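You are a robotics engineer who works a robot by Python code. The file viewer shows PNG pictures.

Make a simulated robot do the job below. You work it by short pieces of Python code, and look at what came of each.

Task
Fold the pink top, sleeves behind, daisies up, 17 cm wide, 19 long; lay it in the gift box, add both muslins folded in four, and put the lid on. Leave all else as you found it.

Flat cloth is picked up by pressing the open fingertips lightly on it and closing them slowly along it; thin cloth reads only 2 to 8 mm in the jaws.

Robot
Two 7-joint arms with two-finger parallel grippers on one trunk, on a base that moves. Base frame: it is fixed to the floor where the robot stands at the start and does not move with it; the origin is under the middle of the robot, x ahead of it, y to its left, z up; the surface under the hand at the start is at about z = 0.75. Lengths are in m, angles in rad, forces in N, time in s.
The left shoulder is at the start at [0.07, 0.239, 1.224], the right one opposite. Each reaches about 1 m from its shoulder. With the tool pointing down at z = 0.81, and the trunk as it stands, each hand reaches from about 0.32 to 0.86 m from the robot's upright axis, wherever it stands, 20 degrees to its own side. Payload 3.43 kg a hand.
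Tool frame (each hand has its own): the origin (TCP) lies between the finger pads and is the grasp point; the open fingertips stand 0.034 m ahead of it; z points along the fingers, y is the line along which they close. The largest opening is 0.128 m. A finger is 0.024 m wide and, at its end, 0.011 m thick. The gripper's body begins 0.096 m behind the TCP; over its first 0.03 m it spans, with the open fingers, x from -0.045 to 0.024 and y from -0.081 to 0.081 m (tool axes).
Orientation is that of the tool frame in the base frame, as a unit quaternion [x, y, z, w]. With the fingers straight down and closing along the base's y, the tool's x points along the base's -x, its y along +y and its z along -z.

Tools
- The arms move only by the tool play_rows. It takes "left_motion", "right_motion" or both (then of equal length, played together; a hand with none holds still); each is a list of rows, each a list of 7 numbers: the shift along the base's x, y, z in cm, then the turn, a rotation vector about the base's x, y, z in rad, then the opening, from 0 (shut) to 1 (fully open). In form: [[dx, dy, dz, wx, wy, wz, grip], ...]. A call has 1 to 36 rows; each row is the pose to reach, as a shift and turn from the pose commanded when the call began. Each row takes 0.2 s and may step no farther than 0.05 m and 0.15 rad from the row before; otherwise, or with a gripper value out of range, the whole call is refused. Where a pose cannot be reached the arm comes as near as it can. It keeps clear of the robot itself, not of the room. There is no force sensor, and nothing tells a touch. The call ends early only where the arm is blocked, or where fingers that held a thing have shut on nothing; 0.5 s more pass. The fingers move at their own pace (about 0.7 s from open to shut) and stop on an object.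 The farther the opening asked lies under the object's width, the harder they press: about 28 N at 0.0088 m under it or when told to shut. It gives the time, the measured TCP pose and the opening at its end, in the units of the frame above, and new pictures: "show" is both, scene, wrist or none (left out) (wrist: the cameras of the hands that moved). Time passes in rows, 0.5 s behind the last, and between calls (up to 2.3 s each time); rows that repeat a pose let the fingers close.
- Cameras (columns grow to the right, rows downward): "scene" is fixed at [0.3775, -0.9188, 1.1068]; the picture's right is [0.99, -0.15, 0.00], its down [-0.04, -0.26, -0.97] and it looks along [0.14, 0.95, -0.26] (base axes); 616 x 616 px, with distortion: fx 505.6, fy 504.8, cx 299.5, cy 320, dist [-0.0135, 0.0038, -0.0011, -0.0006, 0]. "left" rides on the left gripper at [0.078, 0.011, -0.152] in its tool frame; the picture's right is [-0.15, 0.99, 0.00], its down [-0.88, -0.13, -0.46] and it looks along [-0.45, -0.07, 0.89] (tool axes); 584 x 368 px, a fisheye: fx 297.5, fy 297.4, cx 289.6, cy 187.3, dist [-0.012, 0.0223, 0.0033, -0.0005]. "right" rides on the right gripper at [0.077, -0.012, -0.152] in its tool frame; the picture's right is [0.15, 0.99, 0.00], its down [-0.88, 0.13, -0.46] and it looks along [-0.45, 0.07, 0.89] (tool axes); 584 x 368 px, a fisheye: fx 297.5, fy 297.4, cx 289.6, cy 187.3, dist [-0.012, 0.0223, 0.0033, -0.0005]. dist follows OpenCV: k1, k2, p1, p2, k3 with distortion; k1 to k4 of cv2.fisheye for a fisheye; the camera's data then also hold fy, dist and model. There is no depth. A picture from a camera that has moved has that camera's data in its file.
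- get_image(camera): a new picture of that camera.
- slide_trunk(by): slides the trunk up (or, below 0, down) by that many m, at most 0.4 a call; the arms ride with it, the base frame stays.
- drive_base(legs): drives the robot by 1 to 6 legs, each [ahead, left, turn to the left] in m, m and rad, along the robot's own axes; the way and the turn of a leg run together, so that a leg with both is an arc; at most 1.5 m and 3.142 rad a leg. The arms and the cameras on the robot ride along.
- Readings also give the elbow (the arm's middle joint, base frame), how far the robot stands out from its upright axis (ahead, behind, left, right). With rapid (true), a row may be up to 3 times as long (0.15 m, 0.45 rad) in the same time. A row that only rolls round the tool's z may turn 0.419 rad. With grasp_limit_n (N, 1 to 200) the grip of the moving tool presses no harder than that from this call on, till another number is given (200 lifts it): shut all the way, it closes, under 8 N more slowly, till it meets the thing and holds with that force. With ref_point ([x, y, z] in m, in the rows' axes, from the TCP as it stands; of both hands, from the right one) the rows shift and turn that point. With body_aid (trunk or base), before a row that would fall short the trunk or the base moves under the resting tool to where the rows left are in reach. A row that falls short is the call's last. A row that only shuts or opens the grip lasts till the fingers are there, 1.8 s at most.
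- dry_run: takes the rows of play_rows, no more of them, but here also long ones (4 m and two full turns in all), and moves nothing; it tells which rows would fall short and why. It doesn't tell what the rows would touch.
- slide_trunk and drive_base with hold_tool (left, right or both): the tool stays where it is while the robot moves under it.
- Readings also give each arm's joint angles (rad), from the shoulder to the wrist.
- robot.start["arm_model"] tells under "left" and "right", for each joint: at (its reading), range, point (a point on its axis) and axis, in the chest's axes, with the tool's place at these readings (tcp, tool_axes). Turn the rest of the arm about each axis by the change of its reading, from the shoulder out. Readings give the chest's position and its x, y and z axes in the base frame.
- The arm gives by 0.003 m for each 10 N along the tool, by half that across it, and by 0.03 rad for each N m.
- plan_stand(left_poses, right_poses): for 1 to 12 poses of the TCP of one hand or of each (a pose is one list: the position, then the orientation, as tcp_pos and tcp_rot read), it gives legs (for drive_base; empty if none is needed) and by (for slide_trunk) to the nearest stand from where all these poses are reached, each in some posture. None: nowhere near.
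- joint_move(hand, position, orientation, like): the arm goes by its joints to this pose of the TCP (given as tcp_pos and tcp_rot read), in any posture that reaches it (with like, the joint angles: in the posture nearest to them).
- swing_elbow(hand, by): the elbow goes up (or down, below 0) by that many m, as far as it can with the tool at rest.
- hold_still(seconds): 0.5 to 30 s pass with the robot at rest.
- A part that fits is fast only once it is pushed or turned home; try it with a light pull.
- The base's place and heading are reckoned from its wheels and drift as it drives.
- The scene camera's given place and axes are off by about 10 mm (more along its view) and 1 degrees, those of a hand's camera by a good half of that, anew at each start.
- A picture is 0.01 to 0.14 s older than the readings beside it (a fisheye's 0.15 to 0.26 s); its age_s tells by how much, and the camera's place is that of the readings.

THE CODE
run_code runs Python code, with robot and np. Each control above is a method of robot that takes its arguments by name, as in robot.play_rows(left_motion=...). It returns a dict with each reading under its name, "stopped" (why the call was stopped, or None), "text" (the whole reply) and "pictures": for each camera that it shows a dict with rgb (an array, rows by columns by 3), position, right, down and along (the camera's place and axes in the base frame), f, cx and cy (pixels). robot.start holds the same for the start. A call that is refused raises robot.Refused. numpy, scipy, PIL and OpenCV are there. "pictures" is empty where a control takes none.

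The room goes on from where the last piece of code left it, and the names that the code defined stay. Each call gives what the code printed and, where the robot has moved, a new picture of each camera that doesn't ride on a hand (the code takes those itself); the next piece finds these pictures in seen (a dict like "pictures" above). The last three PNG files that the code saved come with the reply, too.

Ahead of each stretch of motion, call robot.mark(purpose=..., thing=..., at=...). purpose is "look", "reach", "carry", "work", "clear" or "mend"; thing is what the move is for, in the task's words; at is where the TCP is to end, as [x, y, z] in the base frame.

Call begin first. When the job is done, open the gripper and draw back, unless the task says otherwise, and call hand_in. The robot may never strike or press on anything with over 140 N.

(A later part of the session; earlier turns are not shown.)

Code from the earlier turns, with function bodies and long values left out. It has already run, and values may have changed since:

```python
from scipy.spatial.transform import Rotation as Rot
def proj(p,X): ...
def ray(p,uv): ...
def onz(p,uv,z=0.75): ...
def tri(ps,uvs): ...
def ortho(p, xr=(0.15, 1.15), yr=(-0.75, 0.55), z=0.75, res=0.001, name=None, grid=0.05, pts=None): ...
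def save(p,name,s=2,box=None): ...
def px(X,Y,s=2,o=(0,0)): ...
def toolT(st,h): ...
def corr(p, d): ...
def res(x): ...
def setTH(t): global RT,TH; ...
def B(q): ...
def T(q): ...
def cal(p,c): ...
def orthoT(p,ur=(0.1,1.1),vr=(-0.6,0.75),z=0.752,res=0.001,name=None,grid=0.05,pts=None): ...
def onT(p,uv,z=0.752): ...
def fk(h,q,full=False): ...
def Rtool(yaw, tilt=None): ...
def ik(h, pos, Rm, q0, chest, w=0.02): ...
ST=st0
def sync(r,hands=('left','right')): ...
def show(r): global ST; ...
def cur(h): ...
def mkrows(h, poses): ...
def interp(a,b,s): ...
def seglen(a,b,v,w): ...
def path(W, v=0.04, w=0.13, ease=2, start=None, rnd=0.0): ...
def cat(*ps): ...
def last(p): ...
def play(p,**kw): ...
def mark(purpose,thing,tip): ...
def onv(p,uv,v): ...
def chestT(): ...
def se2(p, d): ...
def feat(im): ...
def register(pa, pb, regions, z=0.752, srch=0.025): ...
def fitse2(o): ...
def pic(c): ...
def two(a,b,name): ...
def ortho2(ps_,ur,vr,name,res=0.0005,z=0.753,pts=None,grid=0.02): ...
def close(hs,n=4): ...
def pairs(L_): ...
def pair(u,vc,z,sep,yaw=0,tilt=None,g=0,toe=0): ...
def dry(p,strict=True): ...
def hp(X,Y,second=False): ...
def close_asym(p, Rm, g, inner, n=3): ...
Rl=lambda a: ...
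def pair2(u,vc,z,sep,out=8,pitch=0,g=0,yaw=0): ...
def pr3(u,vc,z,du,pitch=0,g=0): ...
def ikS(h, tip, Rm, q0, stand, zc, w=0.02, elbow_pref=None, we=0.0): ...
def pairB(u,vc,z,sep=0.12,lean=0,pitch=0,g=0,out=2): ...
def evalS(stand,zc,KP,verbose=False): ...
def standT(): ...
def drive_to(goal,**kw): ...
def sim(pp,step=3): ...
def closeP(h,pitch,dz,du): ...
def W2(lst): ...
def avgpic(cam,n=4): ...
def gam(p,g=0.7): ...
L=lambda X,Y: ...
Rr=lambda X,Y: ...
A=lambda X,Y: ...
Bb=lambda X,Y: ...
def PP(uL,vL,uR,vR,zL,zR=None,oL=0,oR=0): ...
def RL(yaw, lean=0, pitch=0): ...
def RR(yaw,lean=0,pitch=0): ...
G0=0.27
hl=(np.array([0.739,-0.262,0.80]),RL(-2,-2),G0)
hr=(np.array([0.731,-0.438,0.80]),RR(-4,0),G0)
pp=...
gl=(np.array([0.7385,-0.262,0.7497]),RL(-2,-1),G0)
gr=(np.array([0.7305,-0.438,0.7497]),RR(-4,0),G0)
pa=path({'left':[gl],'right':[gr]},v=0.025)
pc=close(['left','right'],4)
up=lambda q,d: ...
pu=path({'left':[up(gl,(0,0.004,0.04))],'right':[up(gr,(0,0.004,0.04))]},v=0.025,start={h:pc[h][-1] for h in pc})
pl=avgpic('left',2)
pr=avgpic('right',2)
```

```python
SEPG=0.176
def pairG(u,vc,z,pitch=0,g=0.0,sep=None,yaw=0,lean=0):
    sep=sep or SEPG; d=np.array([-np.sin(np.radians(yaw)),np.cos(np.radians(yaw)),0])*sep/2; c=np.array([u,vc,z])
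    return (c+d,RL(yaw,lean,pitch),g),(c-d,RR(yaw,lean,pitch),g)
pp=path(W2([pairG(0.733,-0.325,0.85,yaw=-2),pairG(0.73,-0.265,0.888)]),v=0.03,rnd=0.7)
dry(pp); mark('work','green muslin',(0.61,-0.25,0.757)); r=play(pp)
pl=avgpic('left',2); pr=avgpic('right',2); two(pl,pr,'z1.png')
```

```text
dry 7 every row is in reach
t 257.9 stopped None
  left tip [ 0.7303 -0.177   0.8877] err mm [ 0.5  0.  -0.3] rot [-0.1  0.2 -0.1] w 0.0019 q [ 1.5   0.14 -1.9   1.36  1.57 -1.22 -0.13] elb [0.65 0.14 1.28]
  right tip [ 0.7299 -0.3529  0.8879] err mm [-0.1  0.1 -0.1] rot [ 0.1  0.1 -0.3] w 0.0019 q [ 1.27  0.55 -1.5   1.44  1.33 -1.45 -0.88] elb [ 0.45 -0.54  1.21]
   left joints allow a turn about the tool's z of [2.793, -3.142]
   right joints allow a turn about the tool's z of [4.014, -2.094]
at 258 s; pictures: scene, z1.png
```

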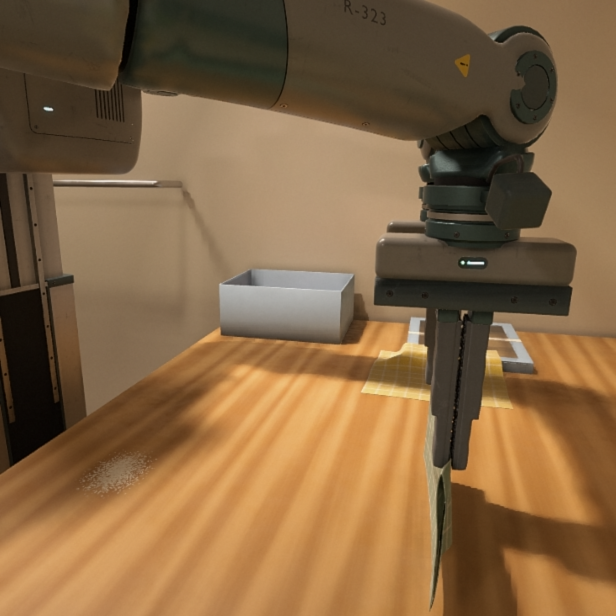

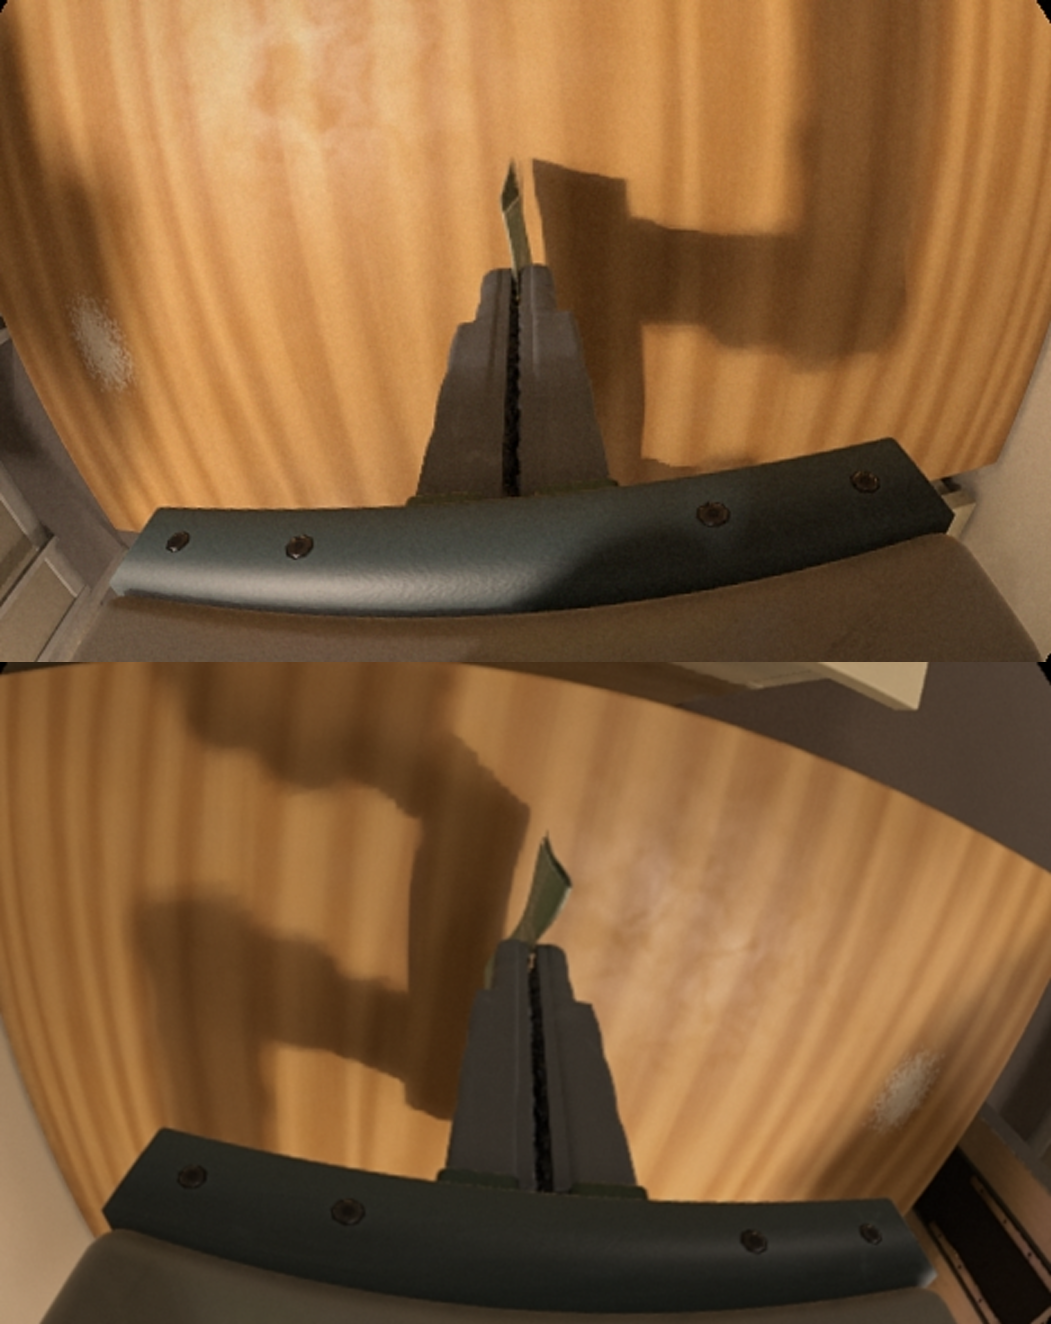

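```python
VC=-0.26
pa=path(W2([pairG(0.715,VC-0.004,0.858,-2),pairG(0.675,VC-0.002,0.812,-8),pairG(0.632,VC,0.774,-15),pairG(0.60,VC,0.762,-20)]),v=0.022,rnd=0.8)
rel=W2([pairG(0.598,VC,0.762,-20,0.13),pairG(0.595,VC,0.763,-20,0.15)])
pb=path(W2([pairG(0.575,VC,0.775,-18,0.17),pairG(0.575,VC,0.86,-6,G0)]),v=0.03,start={h:rel[h][-1] for h in rel},rnd=0.5)
pp=cat(pa,rel,pb); sim(pp,3); dry(pp)
r=play(pa)
mark('clear','green muslin',(0.575,VC,0.86)); r=play(cat(rel,pb))
pl=avgpic('left',2); pr=avgpic('right',2); two(pl,pr,'z1.png')
ortho2([pl,pr],(0.55,0.78),(-0.42,-0.10),'z2.png',0.0004,0.755,grid=0.02)
```

```text
left q end [ 1.42  0.12 -1.94  1.84  1.22 -1.29  0.45] q4 1.35 1.84 elbow min [0.63 0.1  1.18] max [0.65 0.13 1.27] err 0.0
right q end [ 1.09  0.82 -1.5   2.04  1.07 -1.41 -0.54] q4 1.44 2.04 elbow min [ 0.31 -0.62  1.12] max [ 0.45 -0.54  1.2 ] err 0.0
dry 19 every row is in reach
t 261.0 stopped None
  left tip [ 0.6001 -0.172   0.7623] err mm [ 0.1 -0.1  0.4] rot [0.1 0.1 0.1] w 0.0019 q [ 1.33  0.01 -2.17  1.74  0.87 -1.25  0.68] elb [0.63 0.09 1.2 ]
  right tip [ 0.6003 -0.3481  0.7619] err mm [ 0.4 -0.1 -0. ] rot [ 0.1  0.1 -0.2] w 0.0019 q [ 0.92  0.82 -1.59  1.96  0.62 -1.14 -0.42] elb [ 0.32 -0.61  1.13]
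   left joints allow a turn about the tool's z of [4.014, -3.665]
   right joints allow a turn about the tool's z of [4.887, -3.316]
t 263.4 stopped None
  left tip [ 0.5746 -0.1718  0.8602] err mm [-0.5  0.2  0.2] rot [ 0.1 -0.1 -0.2] w 0.0349 q [ 1.49  0.1  -2.01  1.86  1.24 -1.22  0.5 ] elb [0.65 0.12 1.27]
  right tip [ 0.5754 -0.3484  0.8603] err mm [ 0.4 -0.5  0.3] rot [ 0.1  0.1 -0.2] w 0.0349 q [ 1.12  0.83 -1.53  2.05  1.08 -1.4  -0.52] elb [ 0.35 -0.62  1.18]
   left joints allow a turn about the tool's z of [3.491, -2.967]
   right joints allow a turn about the tool's z of [4.014, -2.618]
at 263 s; pictures: scene, z1.png, z2.png
```

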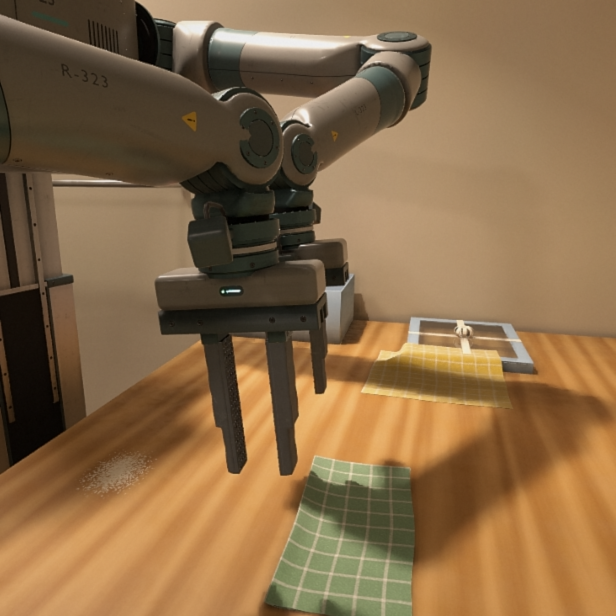

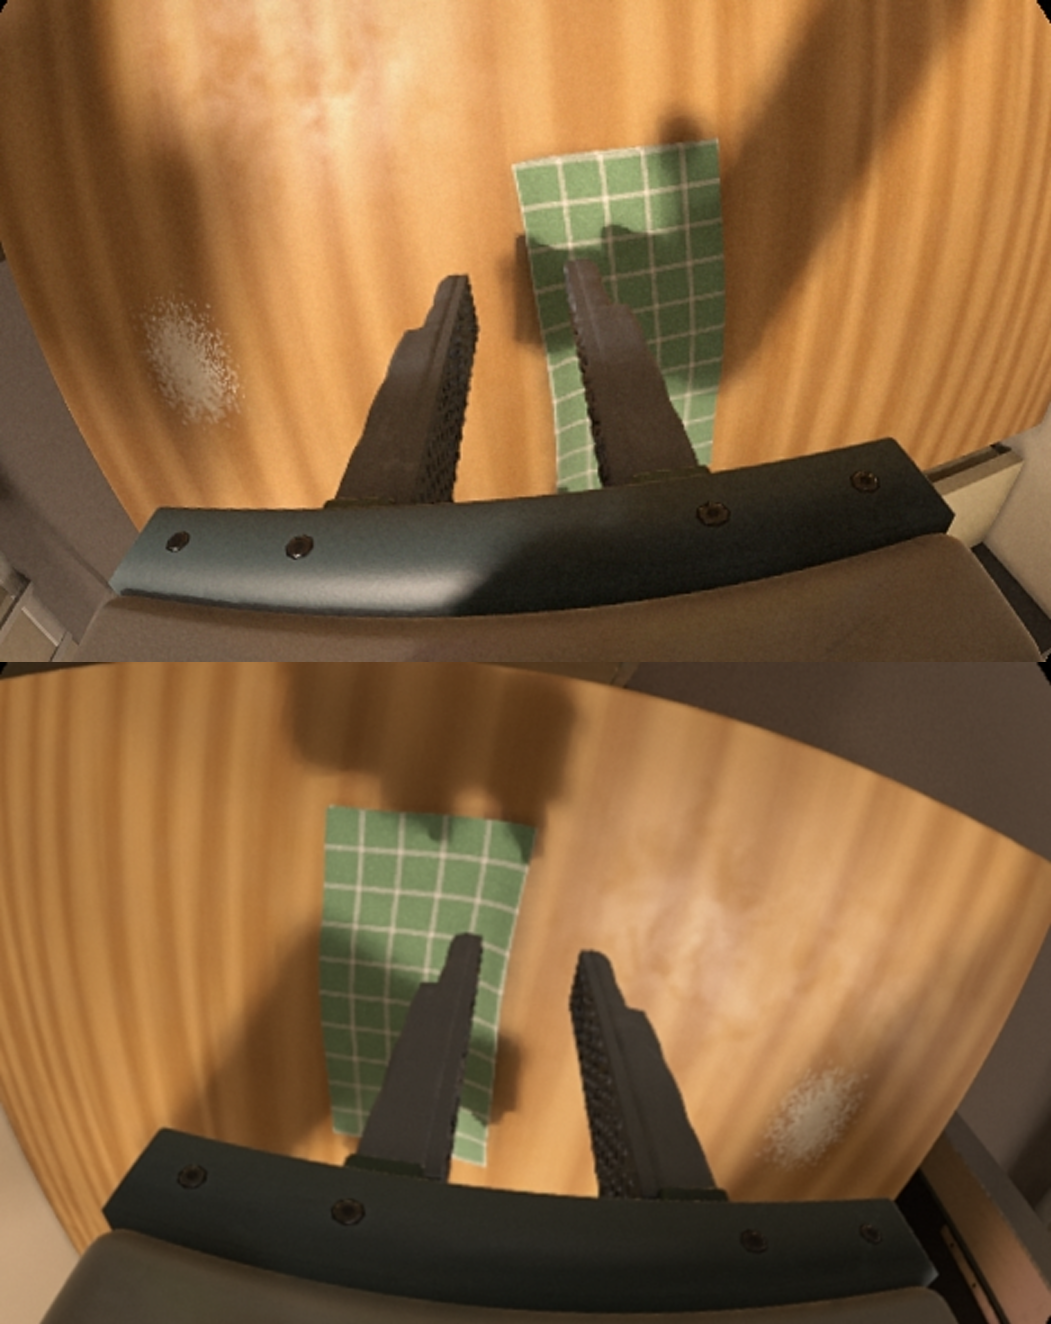

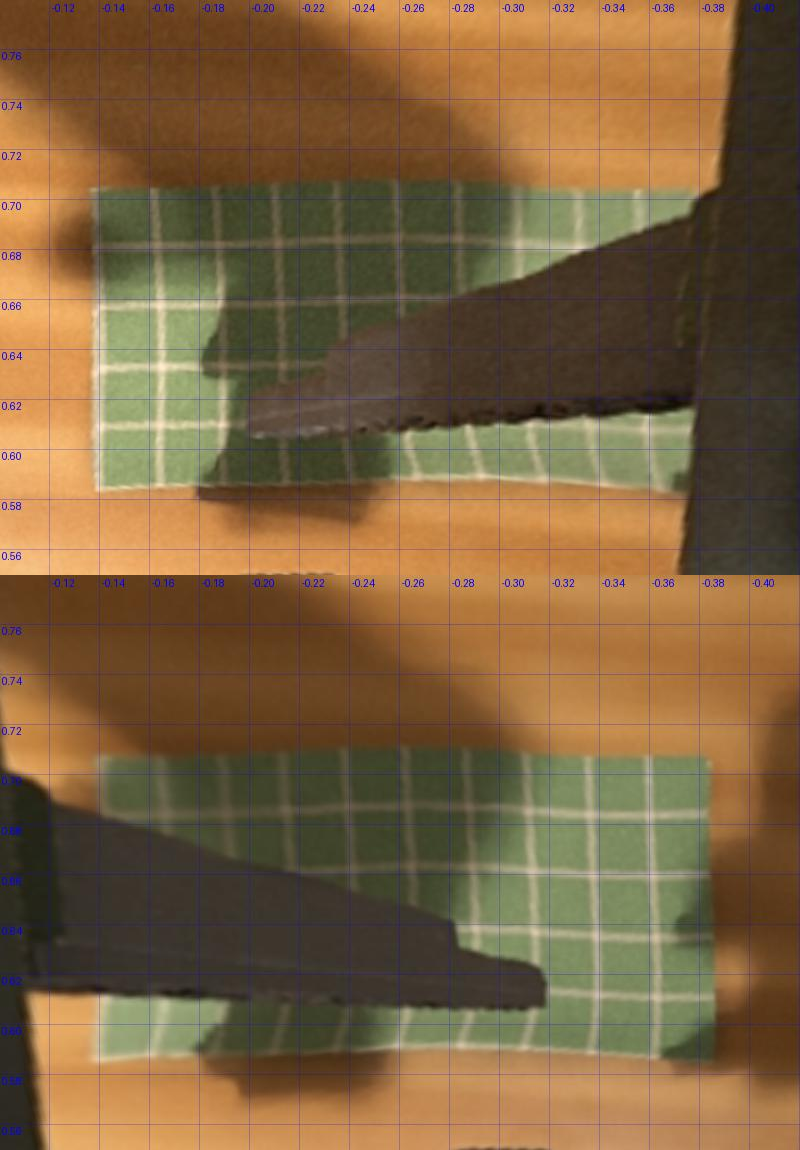

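```python
print('near edge',[onT(pl,hp(X,Y,False),0.75)[0].round(3) for X,Y in [(10,270),(68,400),(140,528)]],[onT(pr,hp(X,Y,True),0.75)[0].round(3) for X,Y in [(1048,925),(985,1060),(925,1170)]])
KY=[PP(0.755,0.29,0.752,0.125,0.83),PP(0.755,0.29,0.752,0.125,0.772,0.75),PP(0.75,0.21,0.75,0.045,0.89),PP(0.62,0.19,0.62,0.025,0.762)]
for s in [(0.10,-0.05,16),(0.10,-0.05,12)]: evalS(s,1.318,KY)
SB=(0.09,-0.06,68)
q=np.array(ST['right_joint angles'])
for n,tp,yw in [('yel',(0.68,0.10,0.75),180),('yel up',(0.6,0.25,1.01),135),('box',(0.46,0.5,1.0),90),('box lo',(0.335,0.5,0.80),90),('green',(0.645,-0.26,0.75),0),('green up',(0.62,-0.05,0.97),50),('knob',(0.818,0.425,0.775),0),('knob90',(0.818,0.425,0.775),90),('lid',(0.40,0.49,0.88),90),('lid180',(0.40,0.49,0.88),180)]:
    q,e,pts=ikS('right',np.array(tp),Rtool(yw),q,SB,1.318); print(n,q.round(2),round(e,4),pts[3].round(2))
q=np.array(ST['left_joint angles'])
for tp in [(0.24,0.25,0.90),(0.20,0.24,0.85),(0.17,0.26,0.85)]:
  for hd in (68,54):
    Rz=Rot.from_euler('z',hd-68,degrees=True).as_matrix(); t=Rz@(np.array(tp)-[SB[0],SB[1],0])+[SB[0],SB[1],0]
    q,e,pts=ikS('left',t,Rtool(-40+hd-68),q,(SB[0],SB[1],hd),1.318); print('L',hd,tp,q.round(2),round(e,4),pts[3].round(2))
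```

```text
near edge [array([ 0.215, -0.121,  0.75 ]), array([ 0.215, -0.232,  0.75 ]), array([ 0.209, -0.37 ,  0.75 ])] [array([ 0.209, -0.413,  0.75 ]), array([ 0.211, -0.297,  0.75 ]), array([ 0.203, -0.182,  0.75 ])]
(0.1, -0.05, 16) 1.318 L elbow v [0.41 0.38 0.39 0.43] min q4 0.91 0.94 err 0.0 0.0 R q2 0.08 q7 -1.15 0.01
(0.1, -0.05, 12) 1.318 L elbow v [0.42 0.4  0.4  0.44] min q4 1.02 0.82 err 0.0 0.0 R q2 -0.03 q7 -1.08 -0.04
yel [ 0.91  1.34 -1.72  1.94  1.07 -0.92 -1.17] 0.0 [ 0.75 -0.15  1.24]
yel up [ 1.4   1.16 -1.49  2.15  1.48 -1.55 -0.18] 0.0 [ 0.76 -0.05  1.29]
box [ 1.43  0.48 -1.48  1.53  1.45 -1.59  0.66] 0.0 [0.64 0.21 1.27]
box lo [ 1.16  0.24 -1.61  1.37  1.21 -1.36  0.79] 0.0 [0.55 0.25 1.15]
green [ 0.91  1.81 -2.43  2.04  0.2  -0.33  2.39] 0.0003 [ 0.7  -0.32  1.35]
green up [ 0.88  1.98 -1.45  2.51  1.31 -1.06  0.93] 0.0124 [ 0.67 -0.34  1.41]
knob [ 1.12  0.59 -1.39  0.57  1.43 -1.22  1.16] 0.0002 [0.66 0.15 1.16]
knob90 [ 1.13  0.59 -1.42  0.57  1.45 -1.22 -0.41] 0.0001 [0.66 0.15 1.17]
lid [ 1.2   0.39 -1.46  1.52  1.24 -1.53  0.74] 0.0 [0.6  0.22 1.18]
lid180 [ 1.28  0.39 -1.59  1.52  1.31 -1.44 -0.81] 0.0 [0.61 0.23 1.2 ]
L 68 (0.24, 0.25, 0.9) [ 1.55  0.09 -2.03  2.22  1.26 -1.22  0.3 ] 0.0 [0.04 0.5  1.3 ]
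L 54 (0.24, 0.25, 0.9) [ 1.55  0.09 -2.03  2.22  1.26 -1.22  0.3 ] 0.0 [0.18 0.49 1.3 ]
L 68 (0.2, 0.24, 0.85) [ 1.44  0.14 -2.13  2.26  1.08 -1.22  0.36] 0.0 [0.02 0.5  1.25]
L 54 (0.2, 0.24, 0.85) [ 1.44  0.14 -2.13  2.26  1.08 -1.22  0.36] 0.0 [0.16 0.5  1.25]
L 68 (0.17, 0.26, 0.85) [ 1.46  0.23 -2.17  2.31  1.05 -1.2   0.33] 0.0 [-0.01  0.51  1.26]
L 54 (0.17, 0.26, 0.85) [ 1.46  0.23 -2.17  2.31  1.05 -1.2   0.33] 0.0 [0.13 0.52 1.26]
at 263 s; pictures: none, as the robot has not moved
```

```python
mark('reach','yellow muslin',(0.755,0.21,0.76))
r=drive_to((0.095,-0.045,13))
pl=avgpic('left',2); pr=avgpic('right',2); two(pl,pr,'z1.png')
ortho2([pl],(0.56,0.96),(0.04,0.44),'z2.png',0.0004,0.752)
```

```text
t 265.4 stopped None
  left tip [0.5758 0.0228 0.8604] err mm [  1.  193.2   0.4] rot [ 0.  -0.2 25.7] w 0.0349 q [ 1.49  0.1  -2.01  1.85  1.24 -1.22  0.5 ] elb [0.52 0.32 1.27]
  right tip [ 0.652  -0.1361  0.8602] err mm [7.750e+01 2.104e+02 2.000e-01] rot [ 0.   0.3 25.5] w 0.0349 q [ 1.12  0.83 -1.53  2.05  1.07 -1.4  -0.52] elb [ 0.56 -0.48  1.18]
stand [ 0.093 -0.046 13.763]
at 265 s; pictures: scene, z1.png, z2.png
```

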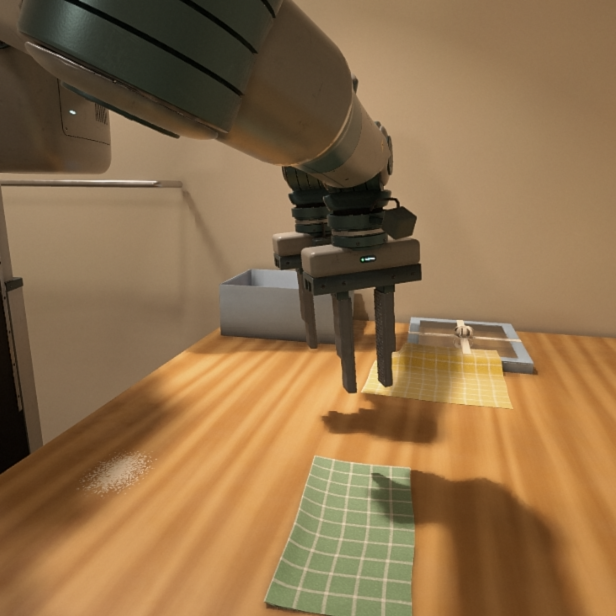

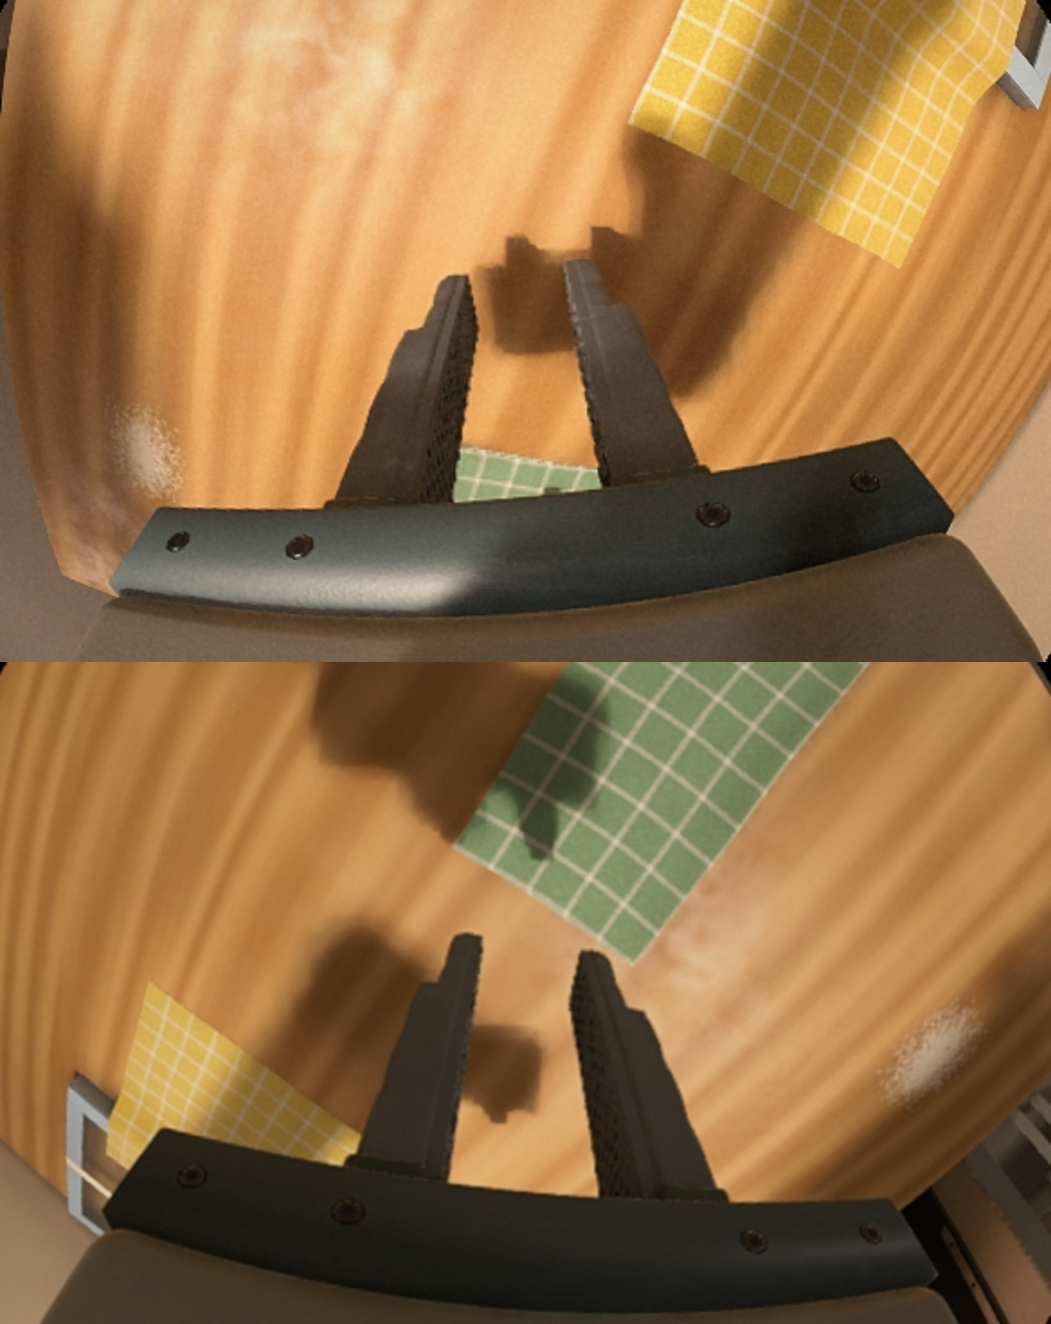

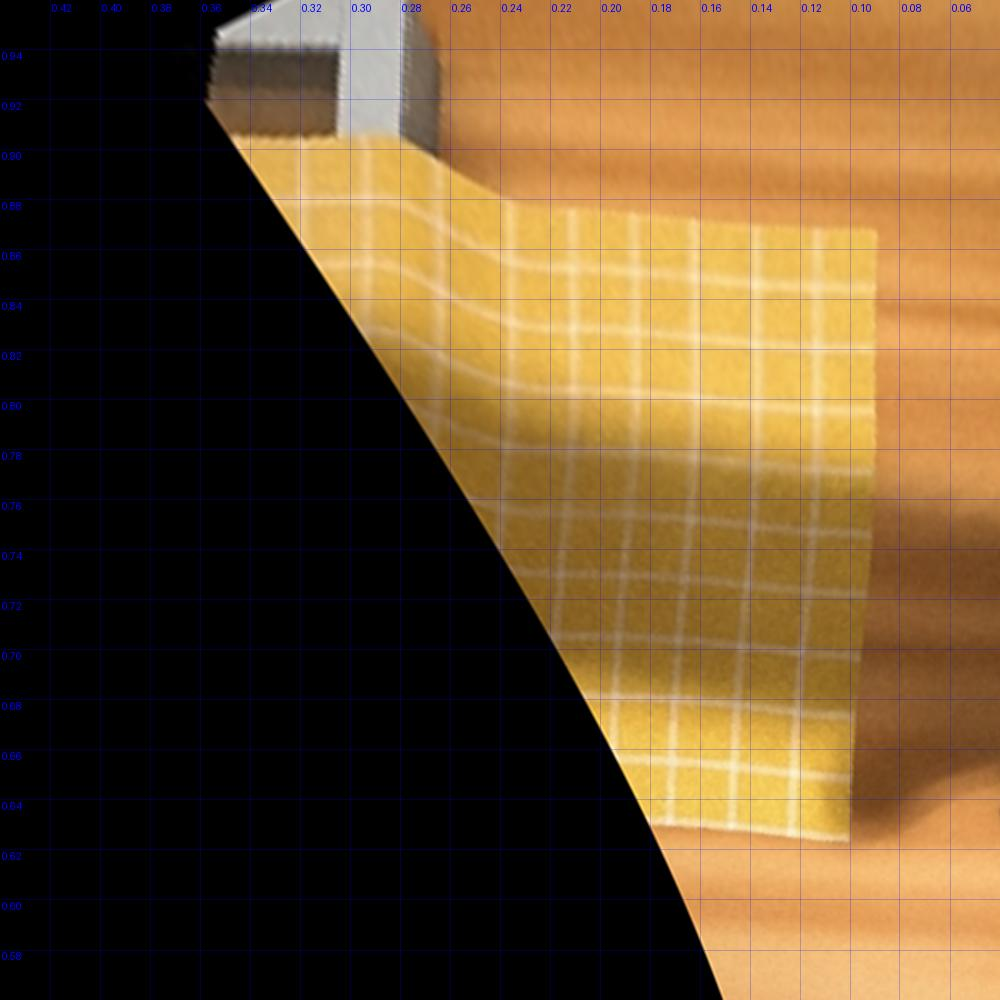

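```python
hl=(np.array([0.754,0.286,0.815]),RL(-2,0),G0); hr=(np.array([0.7485,0.13,0.795]),RR(-4,1),G0)
pp=path({'left':[(np.array([0.71,0.22,0.855]),RL(5,0,-1),G0),hl],'right':[(np.array([0.725,0.06,0.85]),RR(4,1,-1),G0),hr]},v=0.045,rnd=1.0)
sim(pp,2); dry(pp); r=play(pp)
pl=avgpic('left',2); pr=avgpic('right',2); two(pl,pr,'z1.png')
orthoT(pl,(0.60,0.96),(0.16,0.44),0.773,0.0004,'z2.png',0.02,None)
orthoT(pr,(0.60,0.90),(0.06,0.34),0.752,0.0004,'z3.png',0.02,None)
```

```text
left q end [ 1.38  0.32 -1.93  1.04  1.63 -1.12 -1.11] q4 1.04 1.82 elbow min [0.47 0.33 1.23] max [0.51 0.42 1.28] err 0.0
right q end [ 1.12  0.07 -1.46  0.99  1.16 -1.38 -0.33] q4 0.99 2.0 elbow min [ 0.57 -0.46  1.14] max [ 0.61 -0.17  1.18] err 0.0
dry 10 every row is in reach
t 268.6 stopped None
  left tip [0.7545 0.2865 0.8146] err mm [ 0.4  0.4 -0.4] rot [ 0.1 -0.1 -0.1] w 0.0349 q [ 1.41  0.33 -1.97  1.1   1.63 -1.09 -1.06] elb [0.47 0.41 1.24]
  right tip [0.7488 0.1298 0.7945] err mm [ 0.2 -0.1 -0.5] rot [-0.3 -0.3  0.1] w 0.0349 q [ 1.12  0.09 -1.46  1.05  1.14 -1.39 -0.29] elb [ 0.6  -0.17  1.14]
   left joints allow a turn about the tool's z of [1.92, -4.189]
   right joints allow a turn about the tool's z of [3.84, -2.618]
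at 269 s; pictures: scene, z1.png, z2.png, z3.png
```

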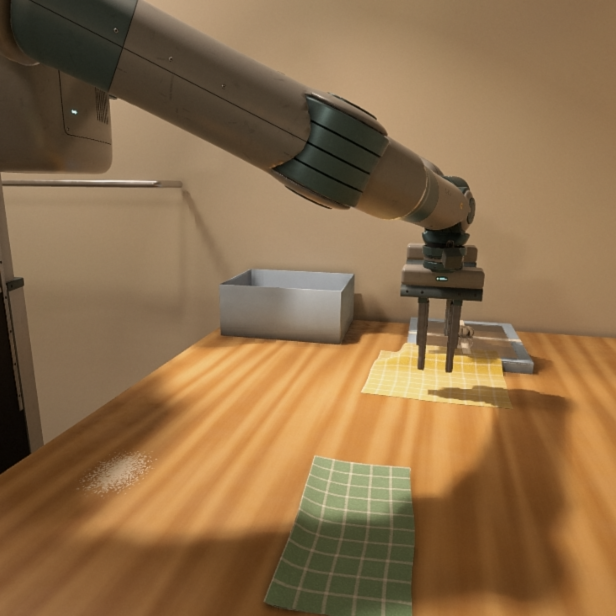

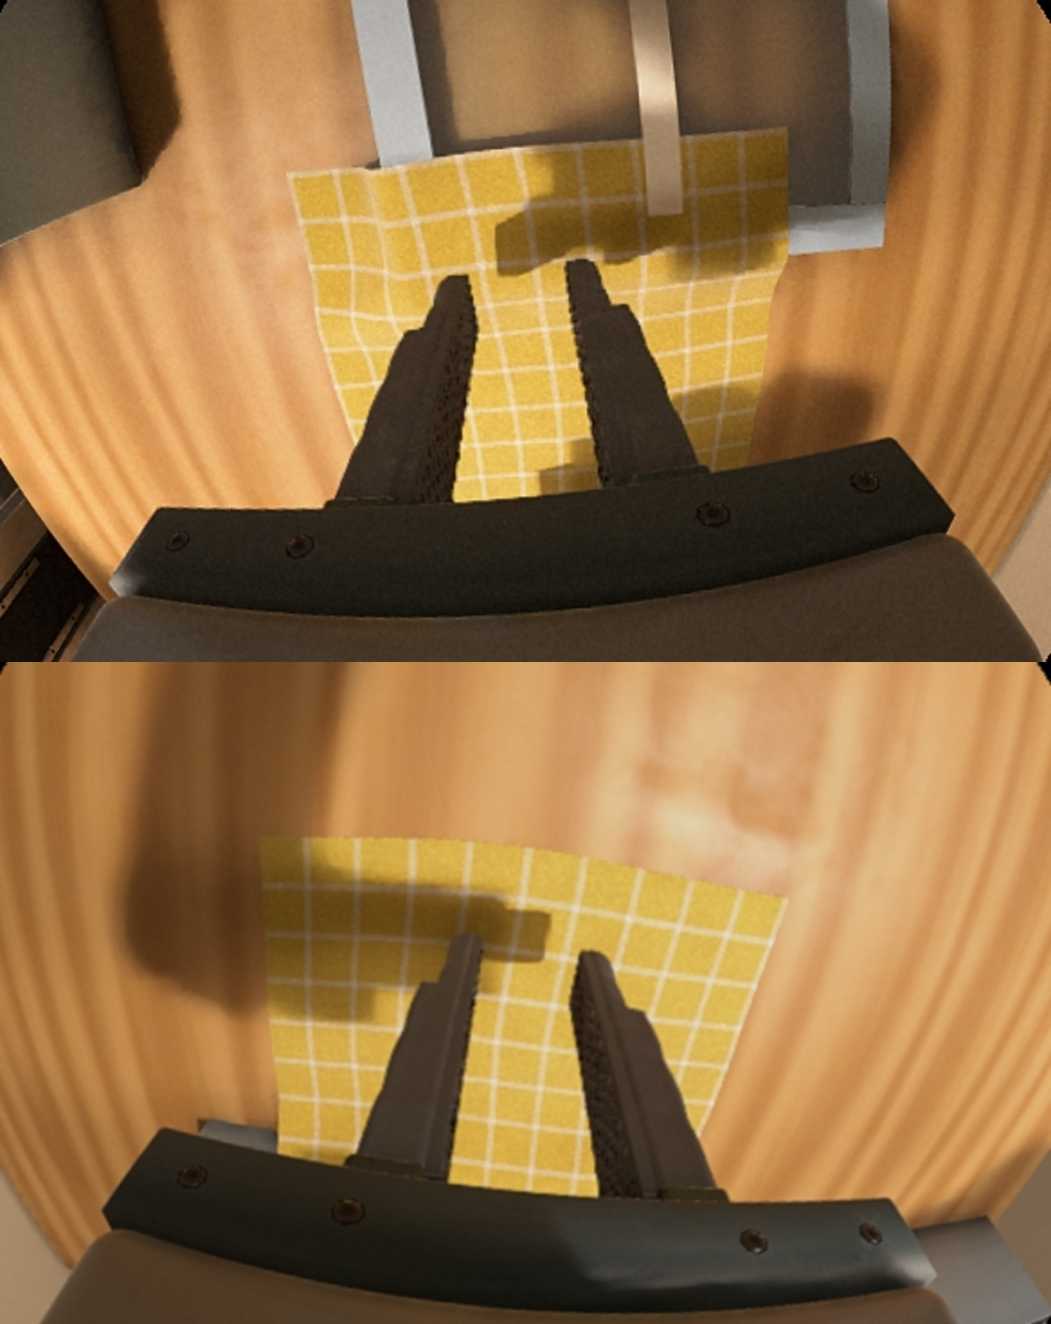

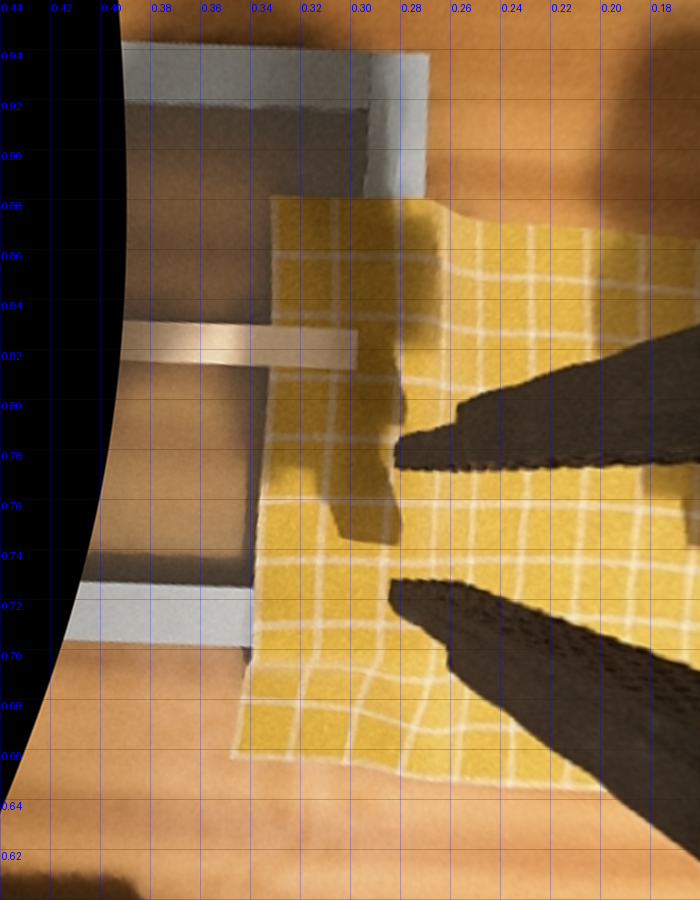

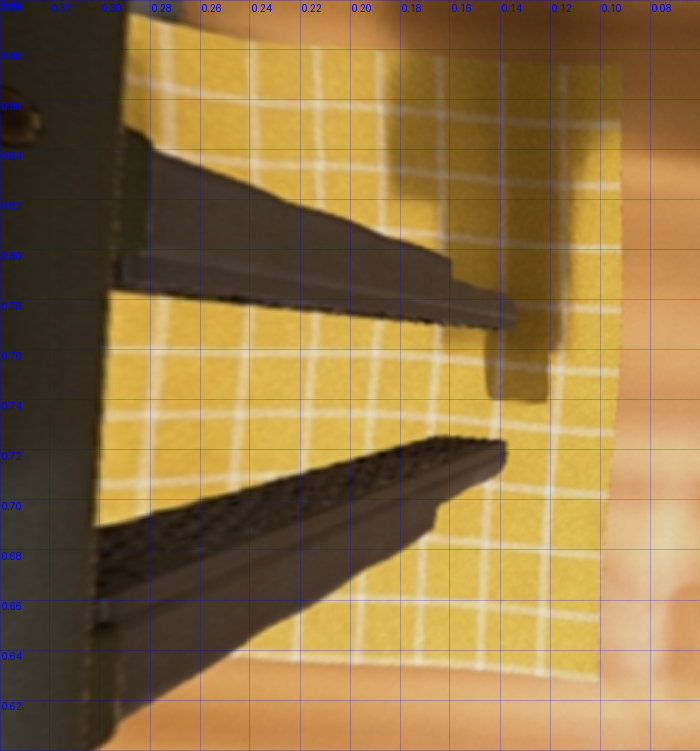

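```python
gl=(np.array([0.7592,0.291,0.7702]),RL(-1,0),G0); gr=(np.array([0.752,0.131,0.7497]),RR(-4,0.5),G0)
pa=path({'left':[gl],'right':[gr]},v=0.022)
dry(pa); r=play(pa)
```

```text
dry 5 every row is in reach
t 270.1 stopped None
  left tip [0.7598 0.2907 0.7741] err mm [ 0.6 -0.3  3.9] rot [ 0.   0.  -0.2] w 0.0349 q [ 1.32  0.29 -1.95  0.95  1.63 -1.07 -1.13] elb [0.48 0.39 1.21]
  right tip [0.7524 0.1304 0.7508] err mm [ 0.3 -0.7  1.1] rot [ 0.2 -0.2  0.1] w 0.0349 q [ 1.07  0.04 -1.47  0.9   1.12 -1.31 -0.38] elb [ 0.58 -0.15  1.12]
   left joints allow a turn about the tool's z of [1.745, -4.189]
   right joints allow a turn about the tool's z of [3.84, -2.618]
at 270 s; pictures: scene
```

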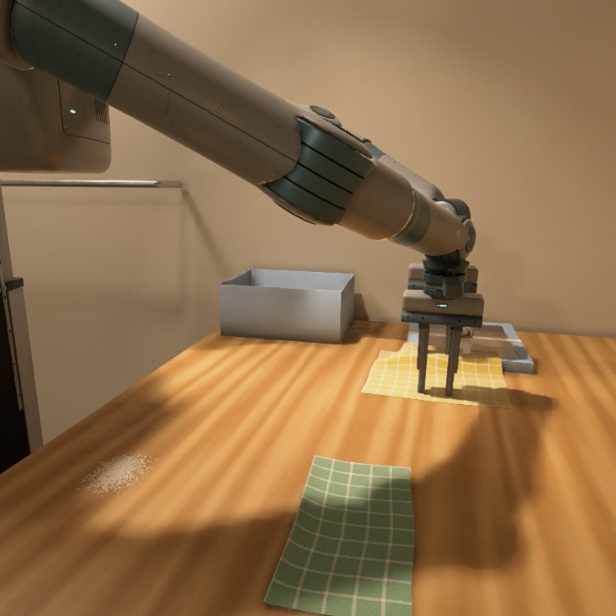

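```python
gl=(np.array([0.7592,0.291,0.7724]),gl[1],G0)
def closeq(q,gs=(0.25,0.18,0.11,0,0)): return [(q[0],q[1],float(g)) for g in gs]
pc={'left':closeq(gl),'right':closeq(gr)}
mark('work','yellow muslin',(0.63,0.12,0.762))
pu=path({'left':[up(gl,(0,-0.002,0.035))],'right':[up(gr,(0,-0.003,0.05))]},v=0.025,start={h:pc[h][-1] for h in pc})
r=play(cat(pc,pu))
pl=avgpic('left',2); pr=avgpic('right',2); two(pl,pr,'z1.png')
```

```text
t 273.7 stopped None
  left tip [0.7598 0.2889 0.8069] err mm [ 0.6  0.  -0.5] rot [-0.3  0.  -0.2] w 0.0019 q [ 1.39  0.32 -1.96  1.05  1.64 -1.09 -1.09] elb [0.48 0.41 1.23]
  right tip [0.7532 0.1274 0.7991] err mm [ 1.3 -0.6 -0.6] rot [-0.   0.1  0.1] w 0.0019 q [ 1.12  0.09 -1.44  1.03  1.14 -1.41 -0.31] elb [ 0.6  -0.17  1.14]
   left joints allow a turn about the tool's z of [1.745, -4.189]
   right joints allow a turn about the tool's z of [3.84, -2.618]
at 274 s; pictures: scene, z1.png
```

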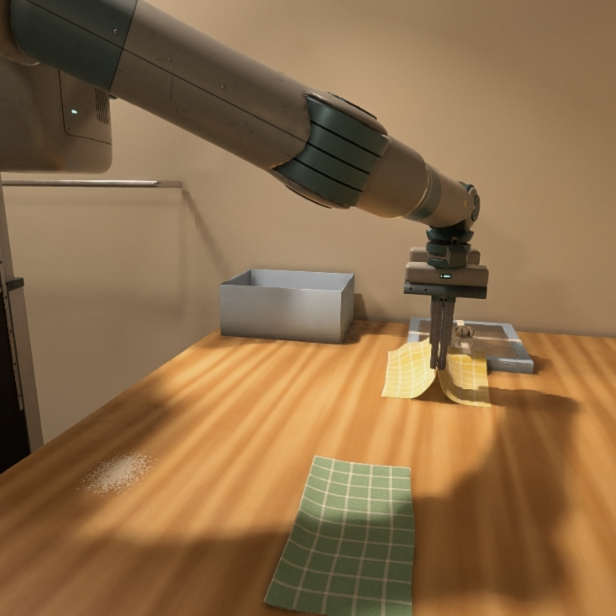

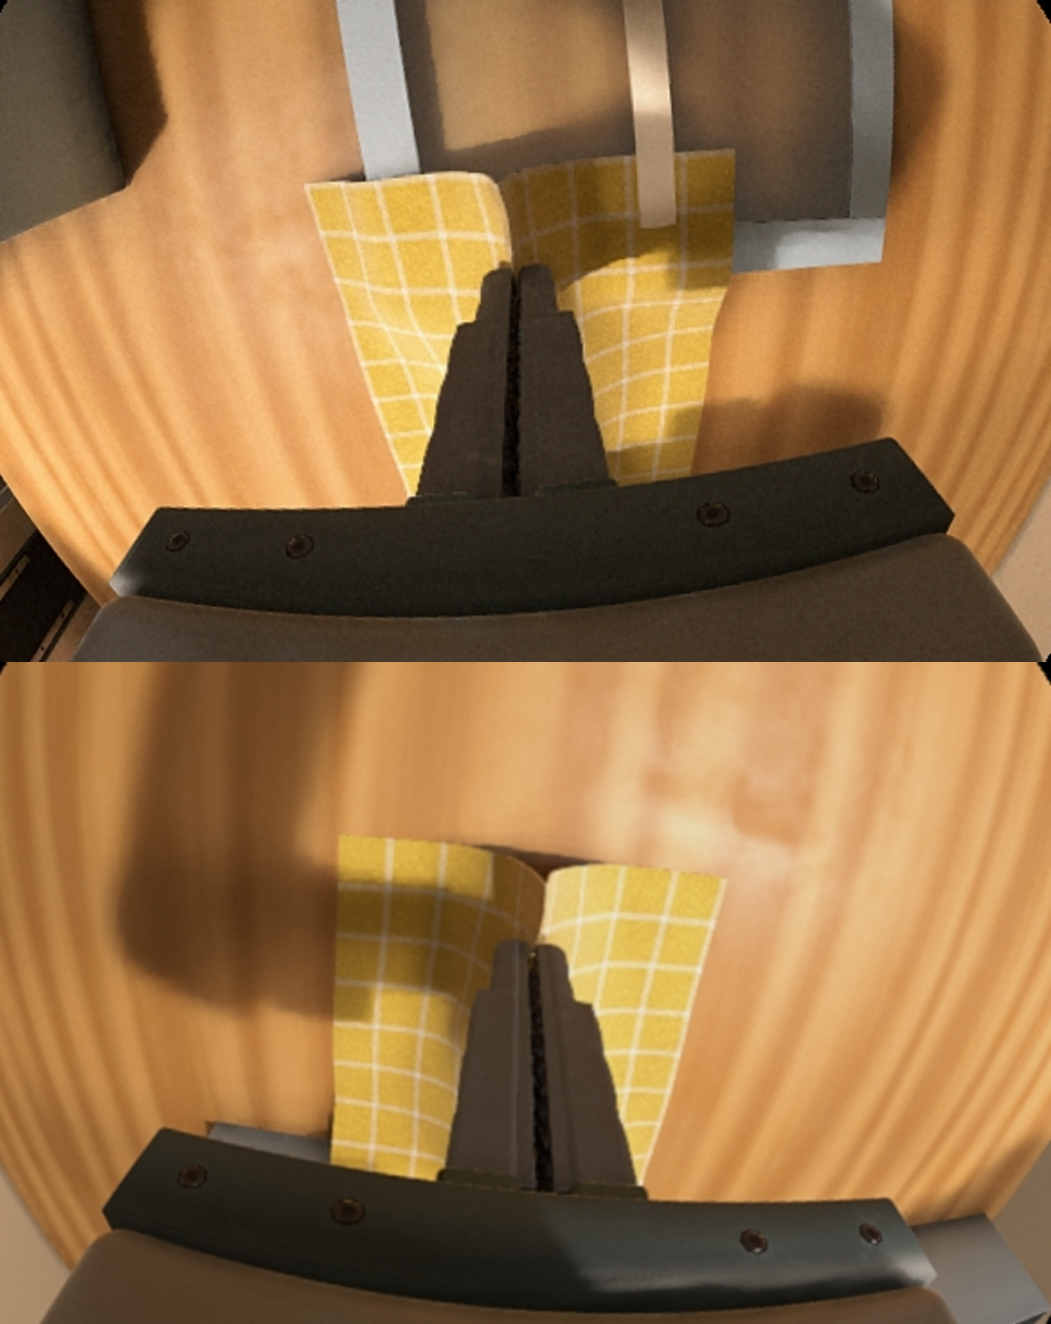

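```python
SEPG=0.1635; VC=0.10
p1=path(W2([pairG(0.756,0.19,0.872,yaw=-2),pairG(0.762,0.15,0.90,yaw=-1),pairG(0.768,VC+0.005,0.888)]),v=0.028,rnd=0.7)
dry(p1); r=play(p1)
pl=pic('left'); pr=pic('right'); two(pl,pr,'z1.png')
```

```text
dry 9 every row is in reach
t 277.0 stopped None
  left tip [0.7678 0.1873 0.8876] err mm [-0.1  0.7 -0.4] rot [-0.2  0.1 -0.1] w 0.0019 q [ 1.52  0.22 -1.95  1.17  1.68 -1.19 -0.87] elb [0.5  0.37 1.28]
  right tip [0.768  0.0229 0.8874] err mm [-0.  -0.2 -0.6] rot [-0.3 -0.1  0. ] w 0.0019 q [ 1.22  0.36 -1.4   1.39  1.23 -1.55 -0.33] elb [ 0.62 -0.29  1.18]
   left joints allow a turn about the tool's z of [2.094, -3.84]
   right joints allow a turn about the tool's z of [3.665, -2.618]
at 277 s; pictures: scene, z1.png
```

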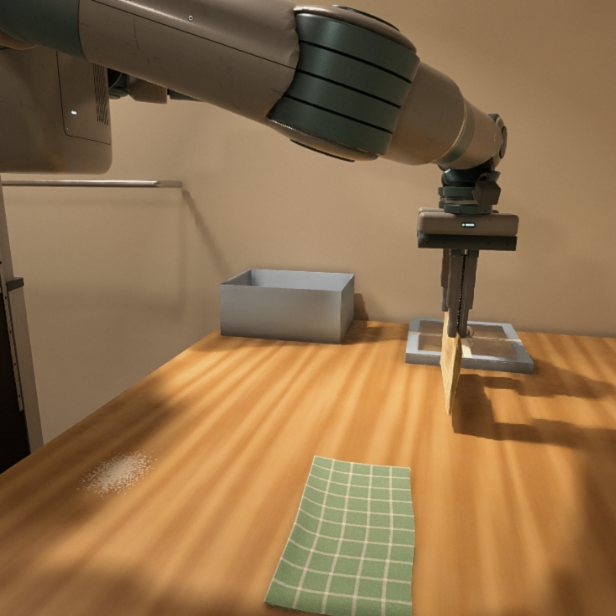

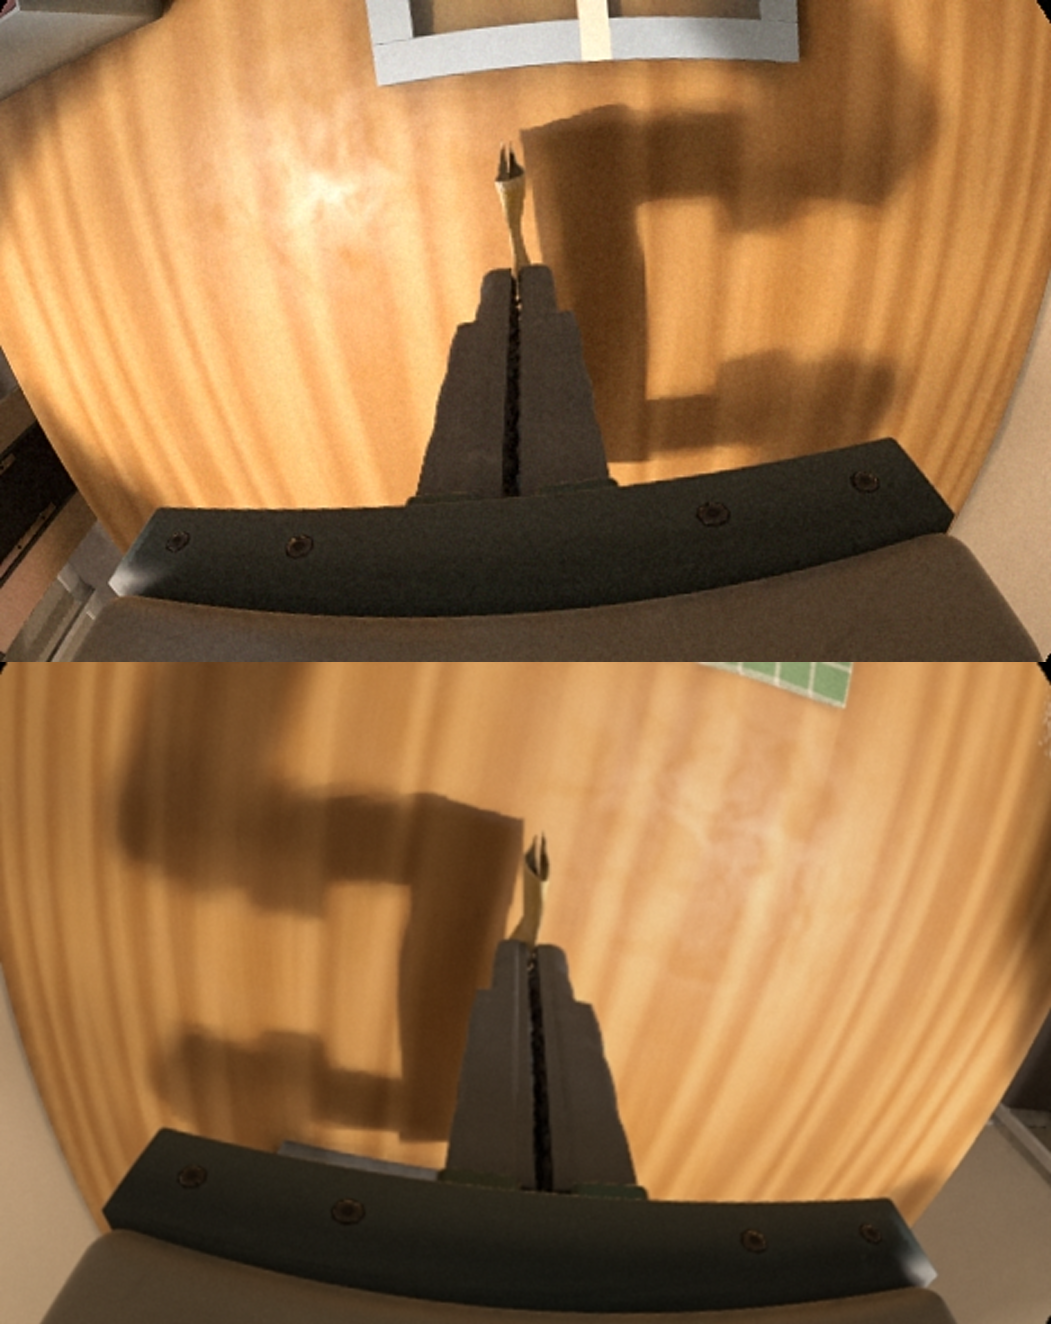

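```python
du=0.038
pa=path(W2([pairG(0.715+du,VC+0.003,0.858,-2),pairG(0.675+du,VC+0.001,0.812,-8),pairG(0.632+du,VC,0.774,-15),pairG(0.60+du,VC,0.762,-20)]),v=0.022,rnd=0.8)
rel=W2([pairG(0.598+du,VC,0.762,-20,0.13),pairG(0.595+du,VC,0.763,-20,0.15)])
pb=path(W2([pairG(0.575+du,VC,0.775,-18,0.17),pairG(0.60,VC-0.02,0.85,-6,G0)]),v=0.03,start={h:rel[h][-1] for h in rel},rnd=0.5)
pp=cat(pa,rel,pb); sim(pp,3); dry(pp)
r=play(pa)
mark('clear','yellow muslin',(0.60,VC-0.02,0.85)); r=play(cat(rel,pb))
pl=avgpic('left',2); pr=avgpic('right',2); two(pl,pr,'z1.png')
ortho2([pl,pr],(0.58,0.80),(-0.06,0.27),'z2.png',0.0004,0.755,grid=0.02)
```

```text
left q end [ 1.43  0.44 -1.96  1.87  1.2  -1.16 -0.26] q4 1.14 1.87 elbow min [0.43 0.36 1.19] max [0.5  0.45 1.28] err 0.0
right q end [ 1.03  0.47 -1.46  1.97  0.97 -1.63  0.13] q4 1.36 1.97 elbow min [ 0.57 -0.34  1.07] max [ 0.62 -0.28  1.18] err 0.0
dry 19 every row is in reach
t 280.3 stopped None
  left tip [0.6381 0.1817 0.7616] err mm [ 0.2  0.1 -0.3] rot [-0.3  0.1  0.1] w 0.0019 q [ 1.34  0.42 -2.13  1.8   0.74 -0.96 -0.01] elb [0.44 0.44 1.21]
  right tip [0.638  0.0187 0.7617] err mm [-0.   0.5 -0.3] rot [-0.2 -0.1  0.1] w 0.0019 q [ 0.95  0.4  -1.64  1.83  0.58 -1.51  0.2 ] elb [ 0.57 -0.31  1.08]
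   left joints allow a turn about the tool's z of [3.316, -4.538]
   right joints allow a turn about the tool's z of [4.014, -3.84]
t 282.3 stopped None
  left tip [0.5995 0.1619 0.8492] err mm [-0.5  0.1 -0.8] rot [0.  0.1 0.3] w 0.0349 q [ 1.53  0.4  -2.09  1.9   1.22 -1.06 -0.18] elb [0.46 0.44 1.28]
  right tip [ 0.5997 -0.002   0.8497] err mm [-0.5 -0.3 -0.3] rot [ 0.  -0.4  0.3] w 0.0349 q [ 1.05  0.48 -1.5   2.    0.97 -1.62  0.16] elb [ 0.59 -0.34  1.12]
   left joints allow a turn about the tool's z of [2.967, -3.84]
   right joints allow a turn about the tool's z of [3.142, -3.665]
at 282 s; pictures: scene, z1.png, z2.png
```

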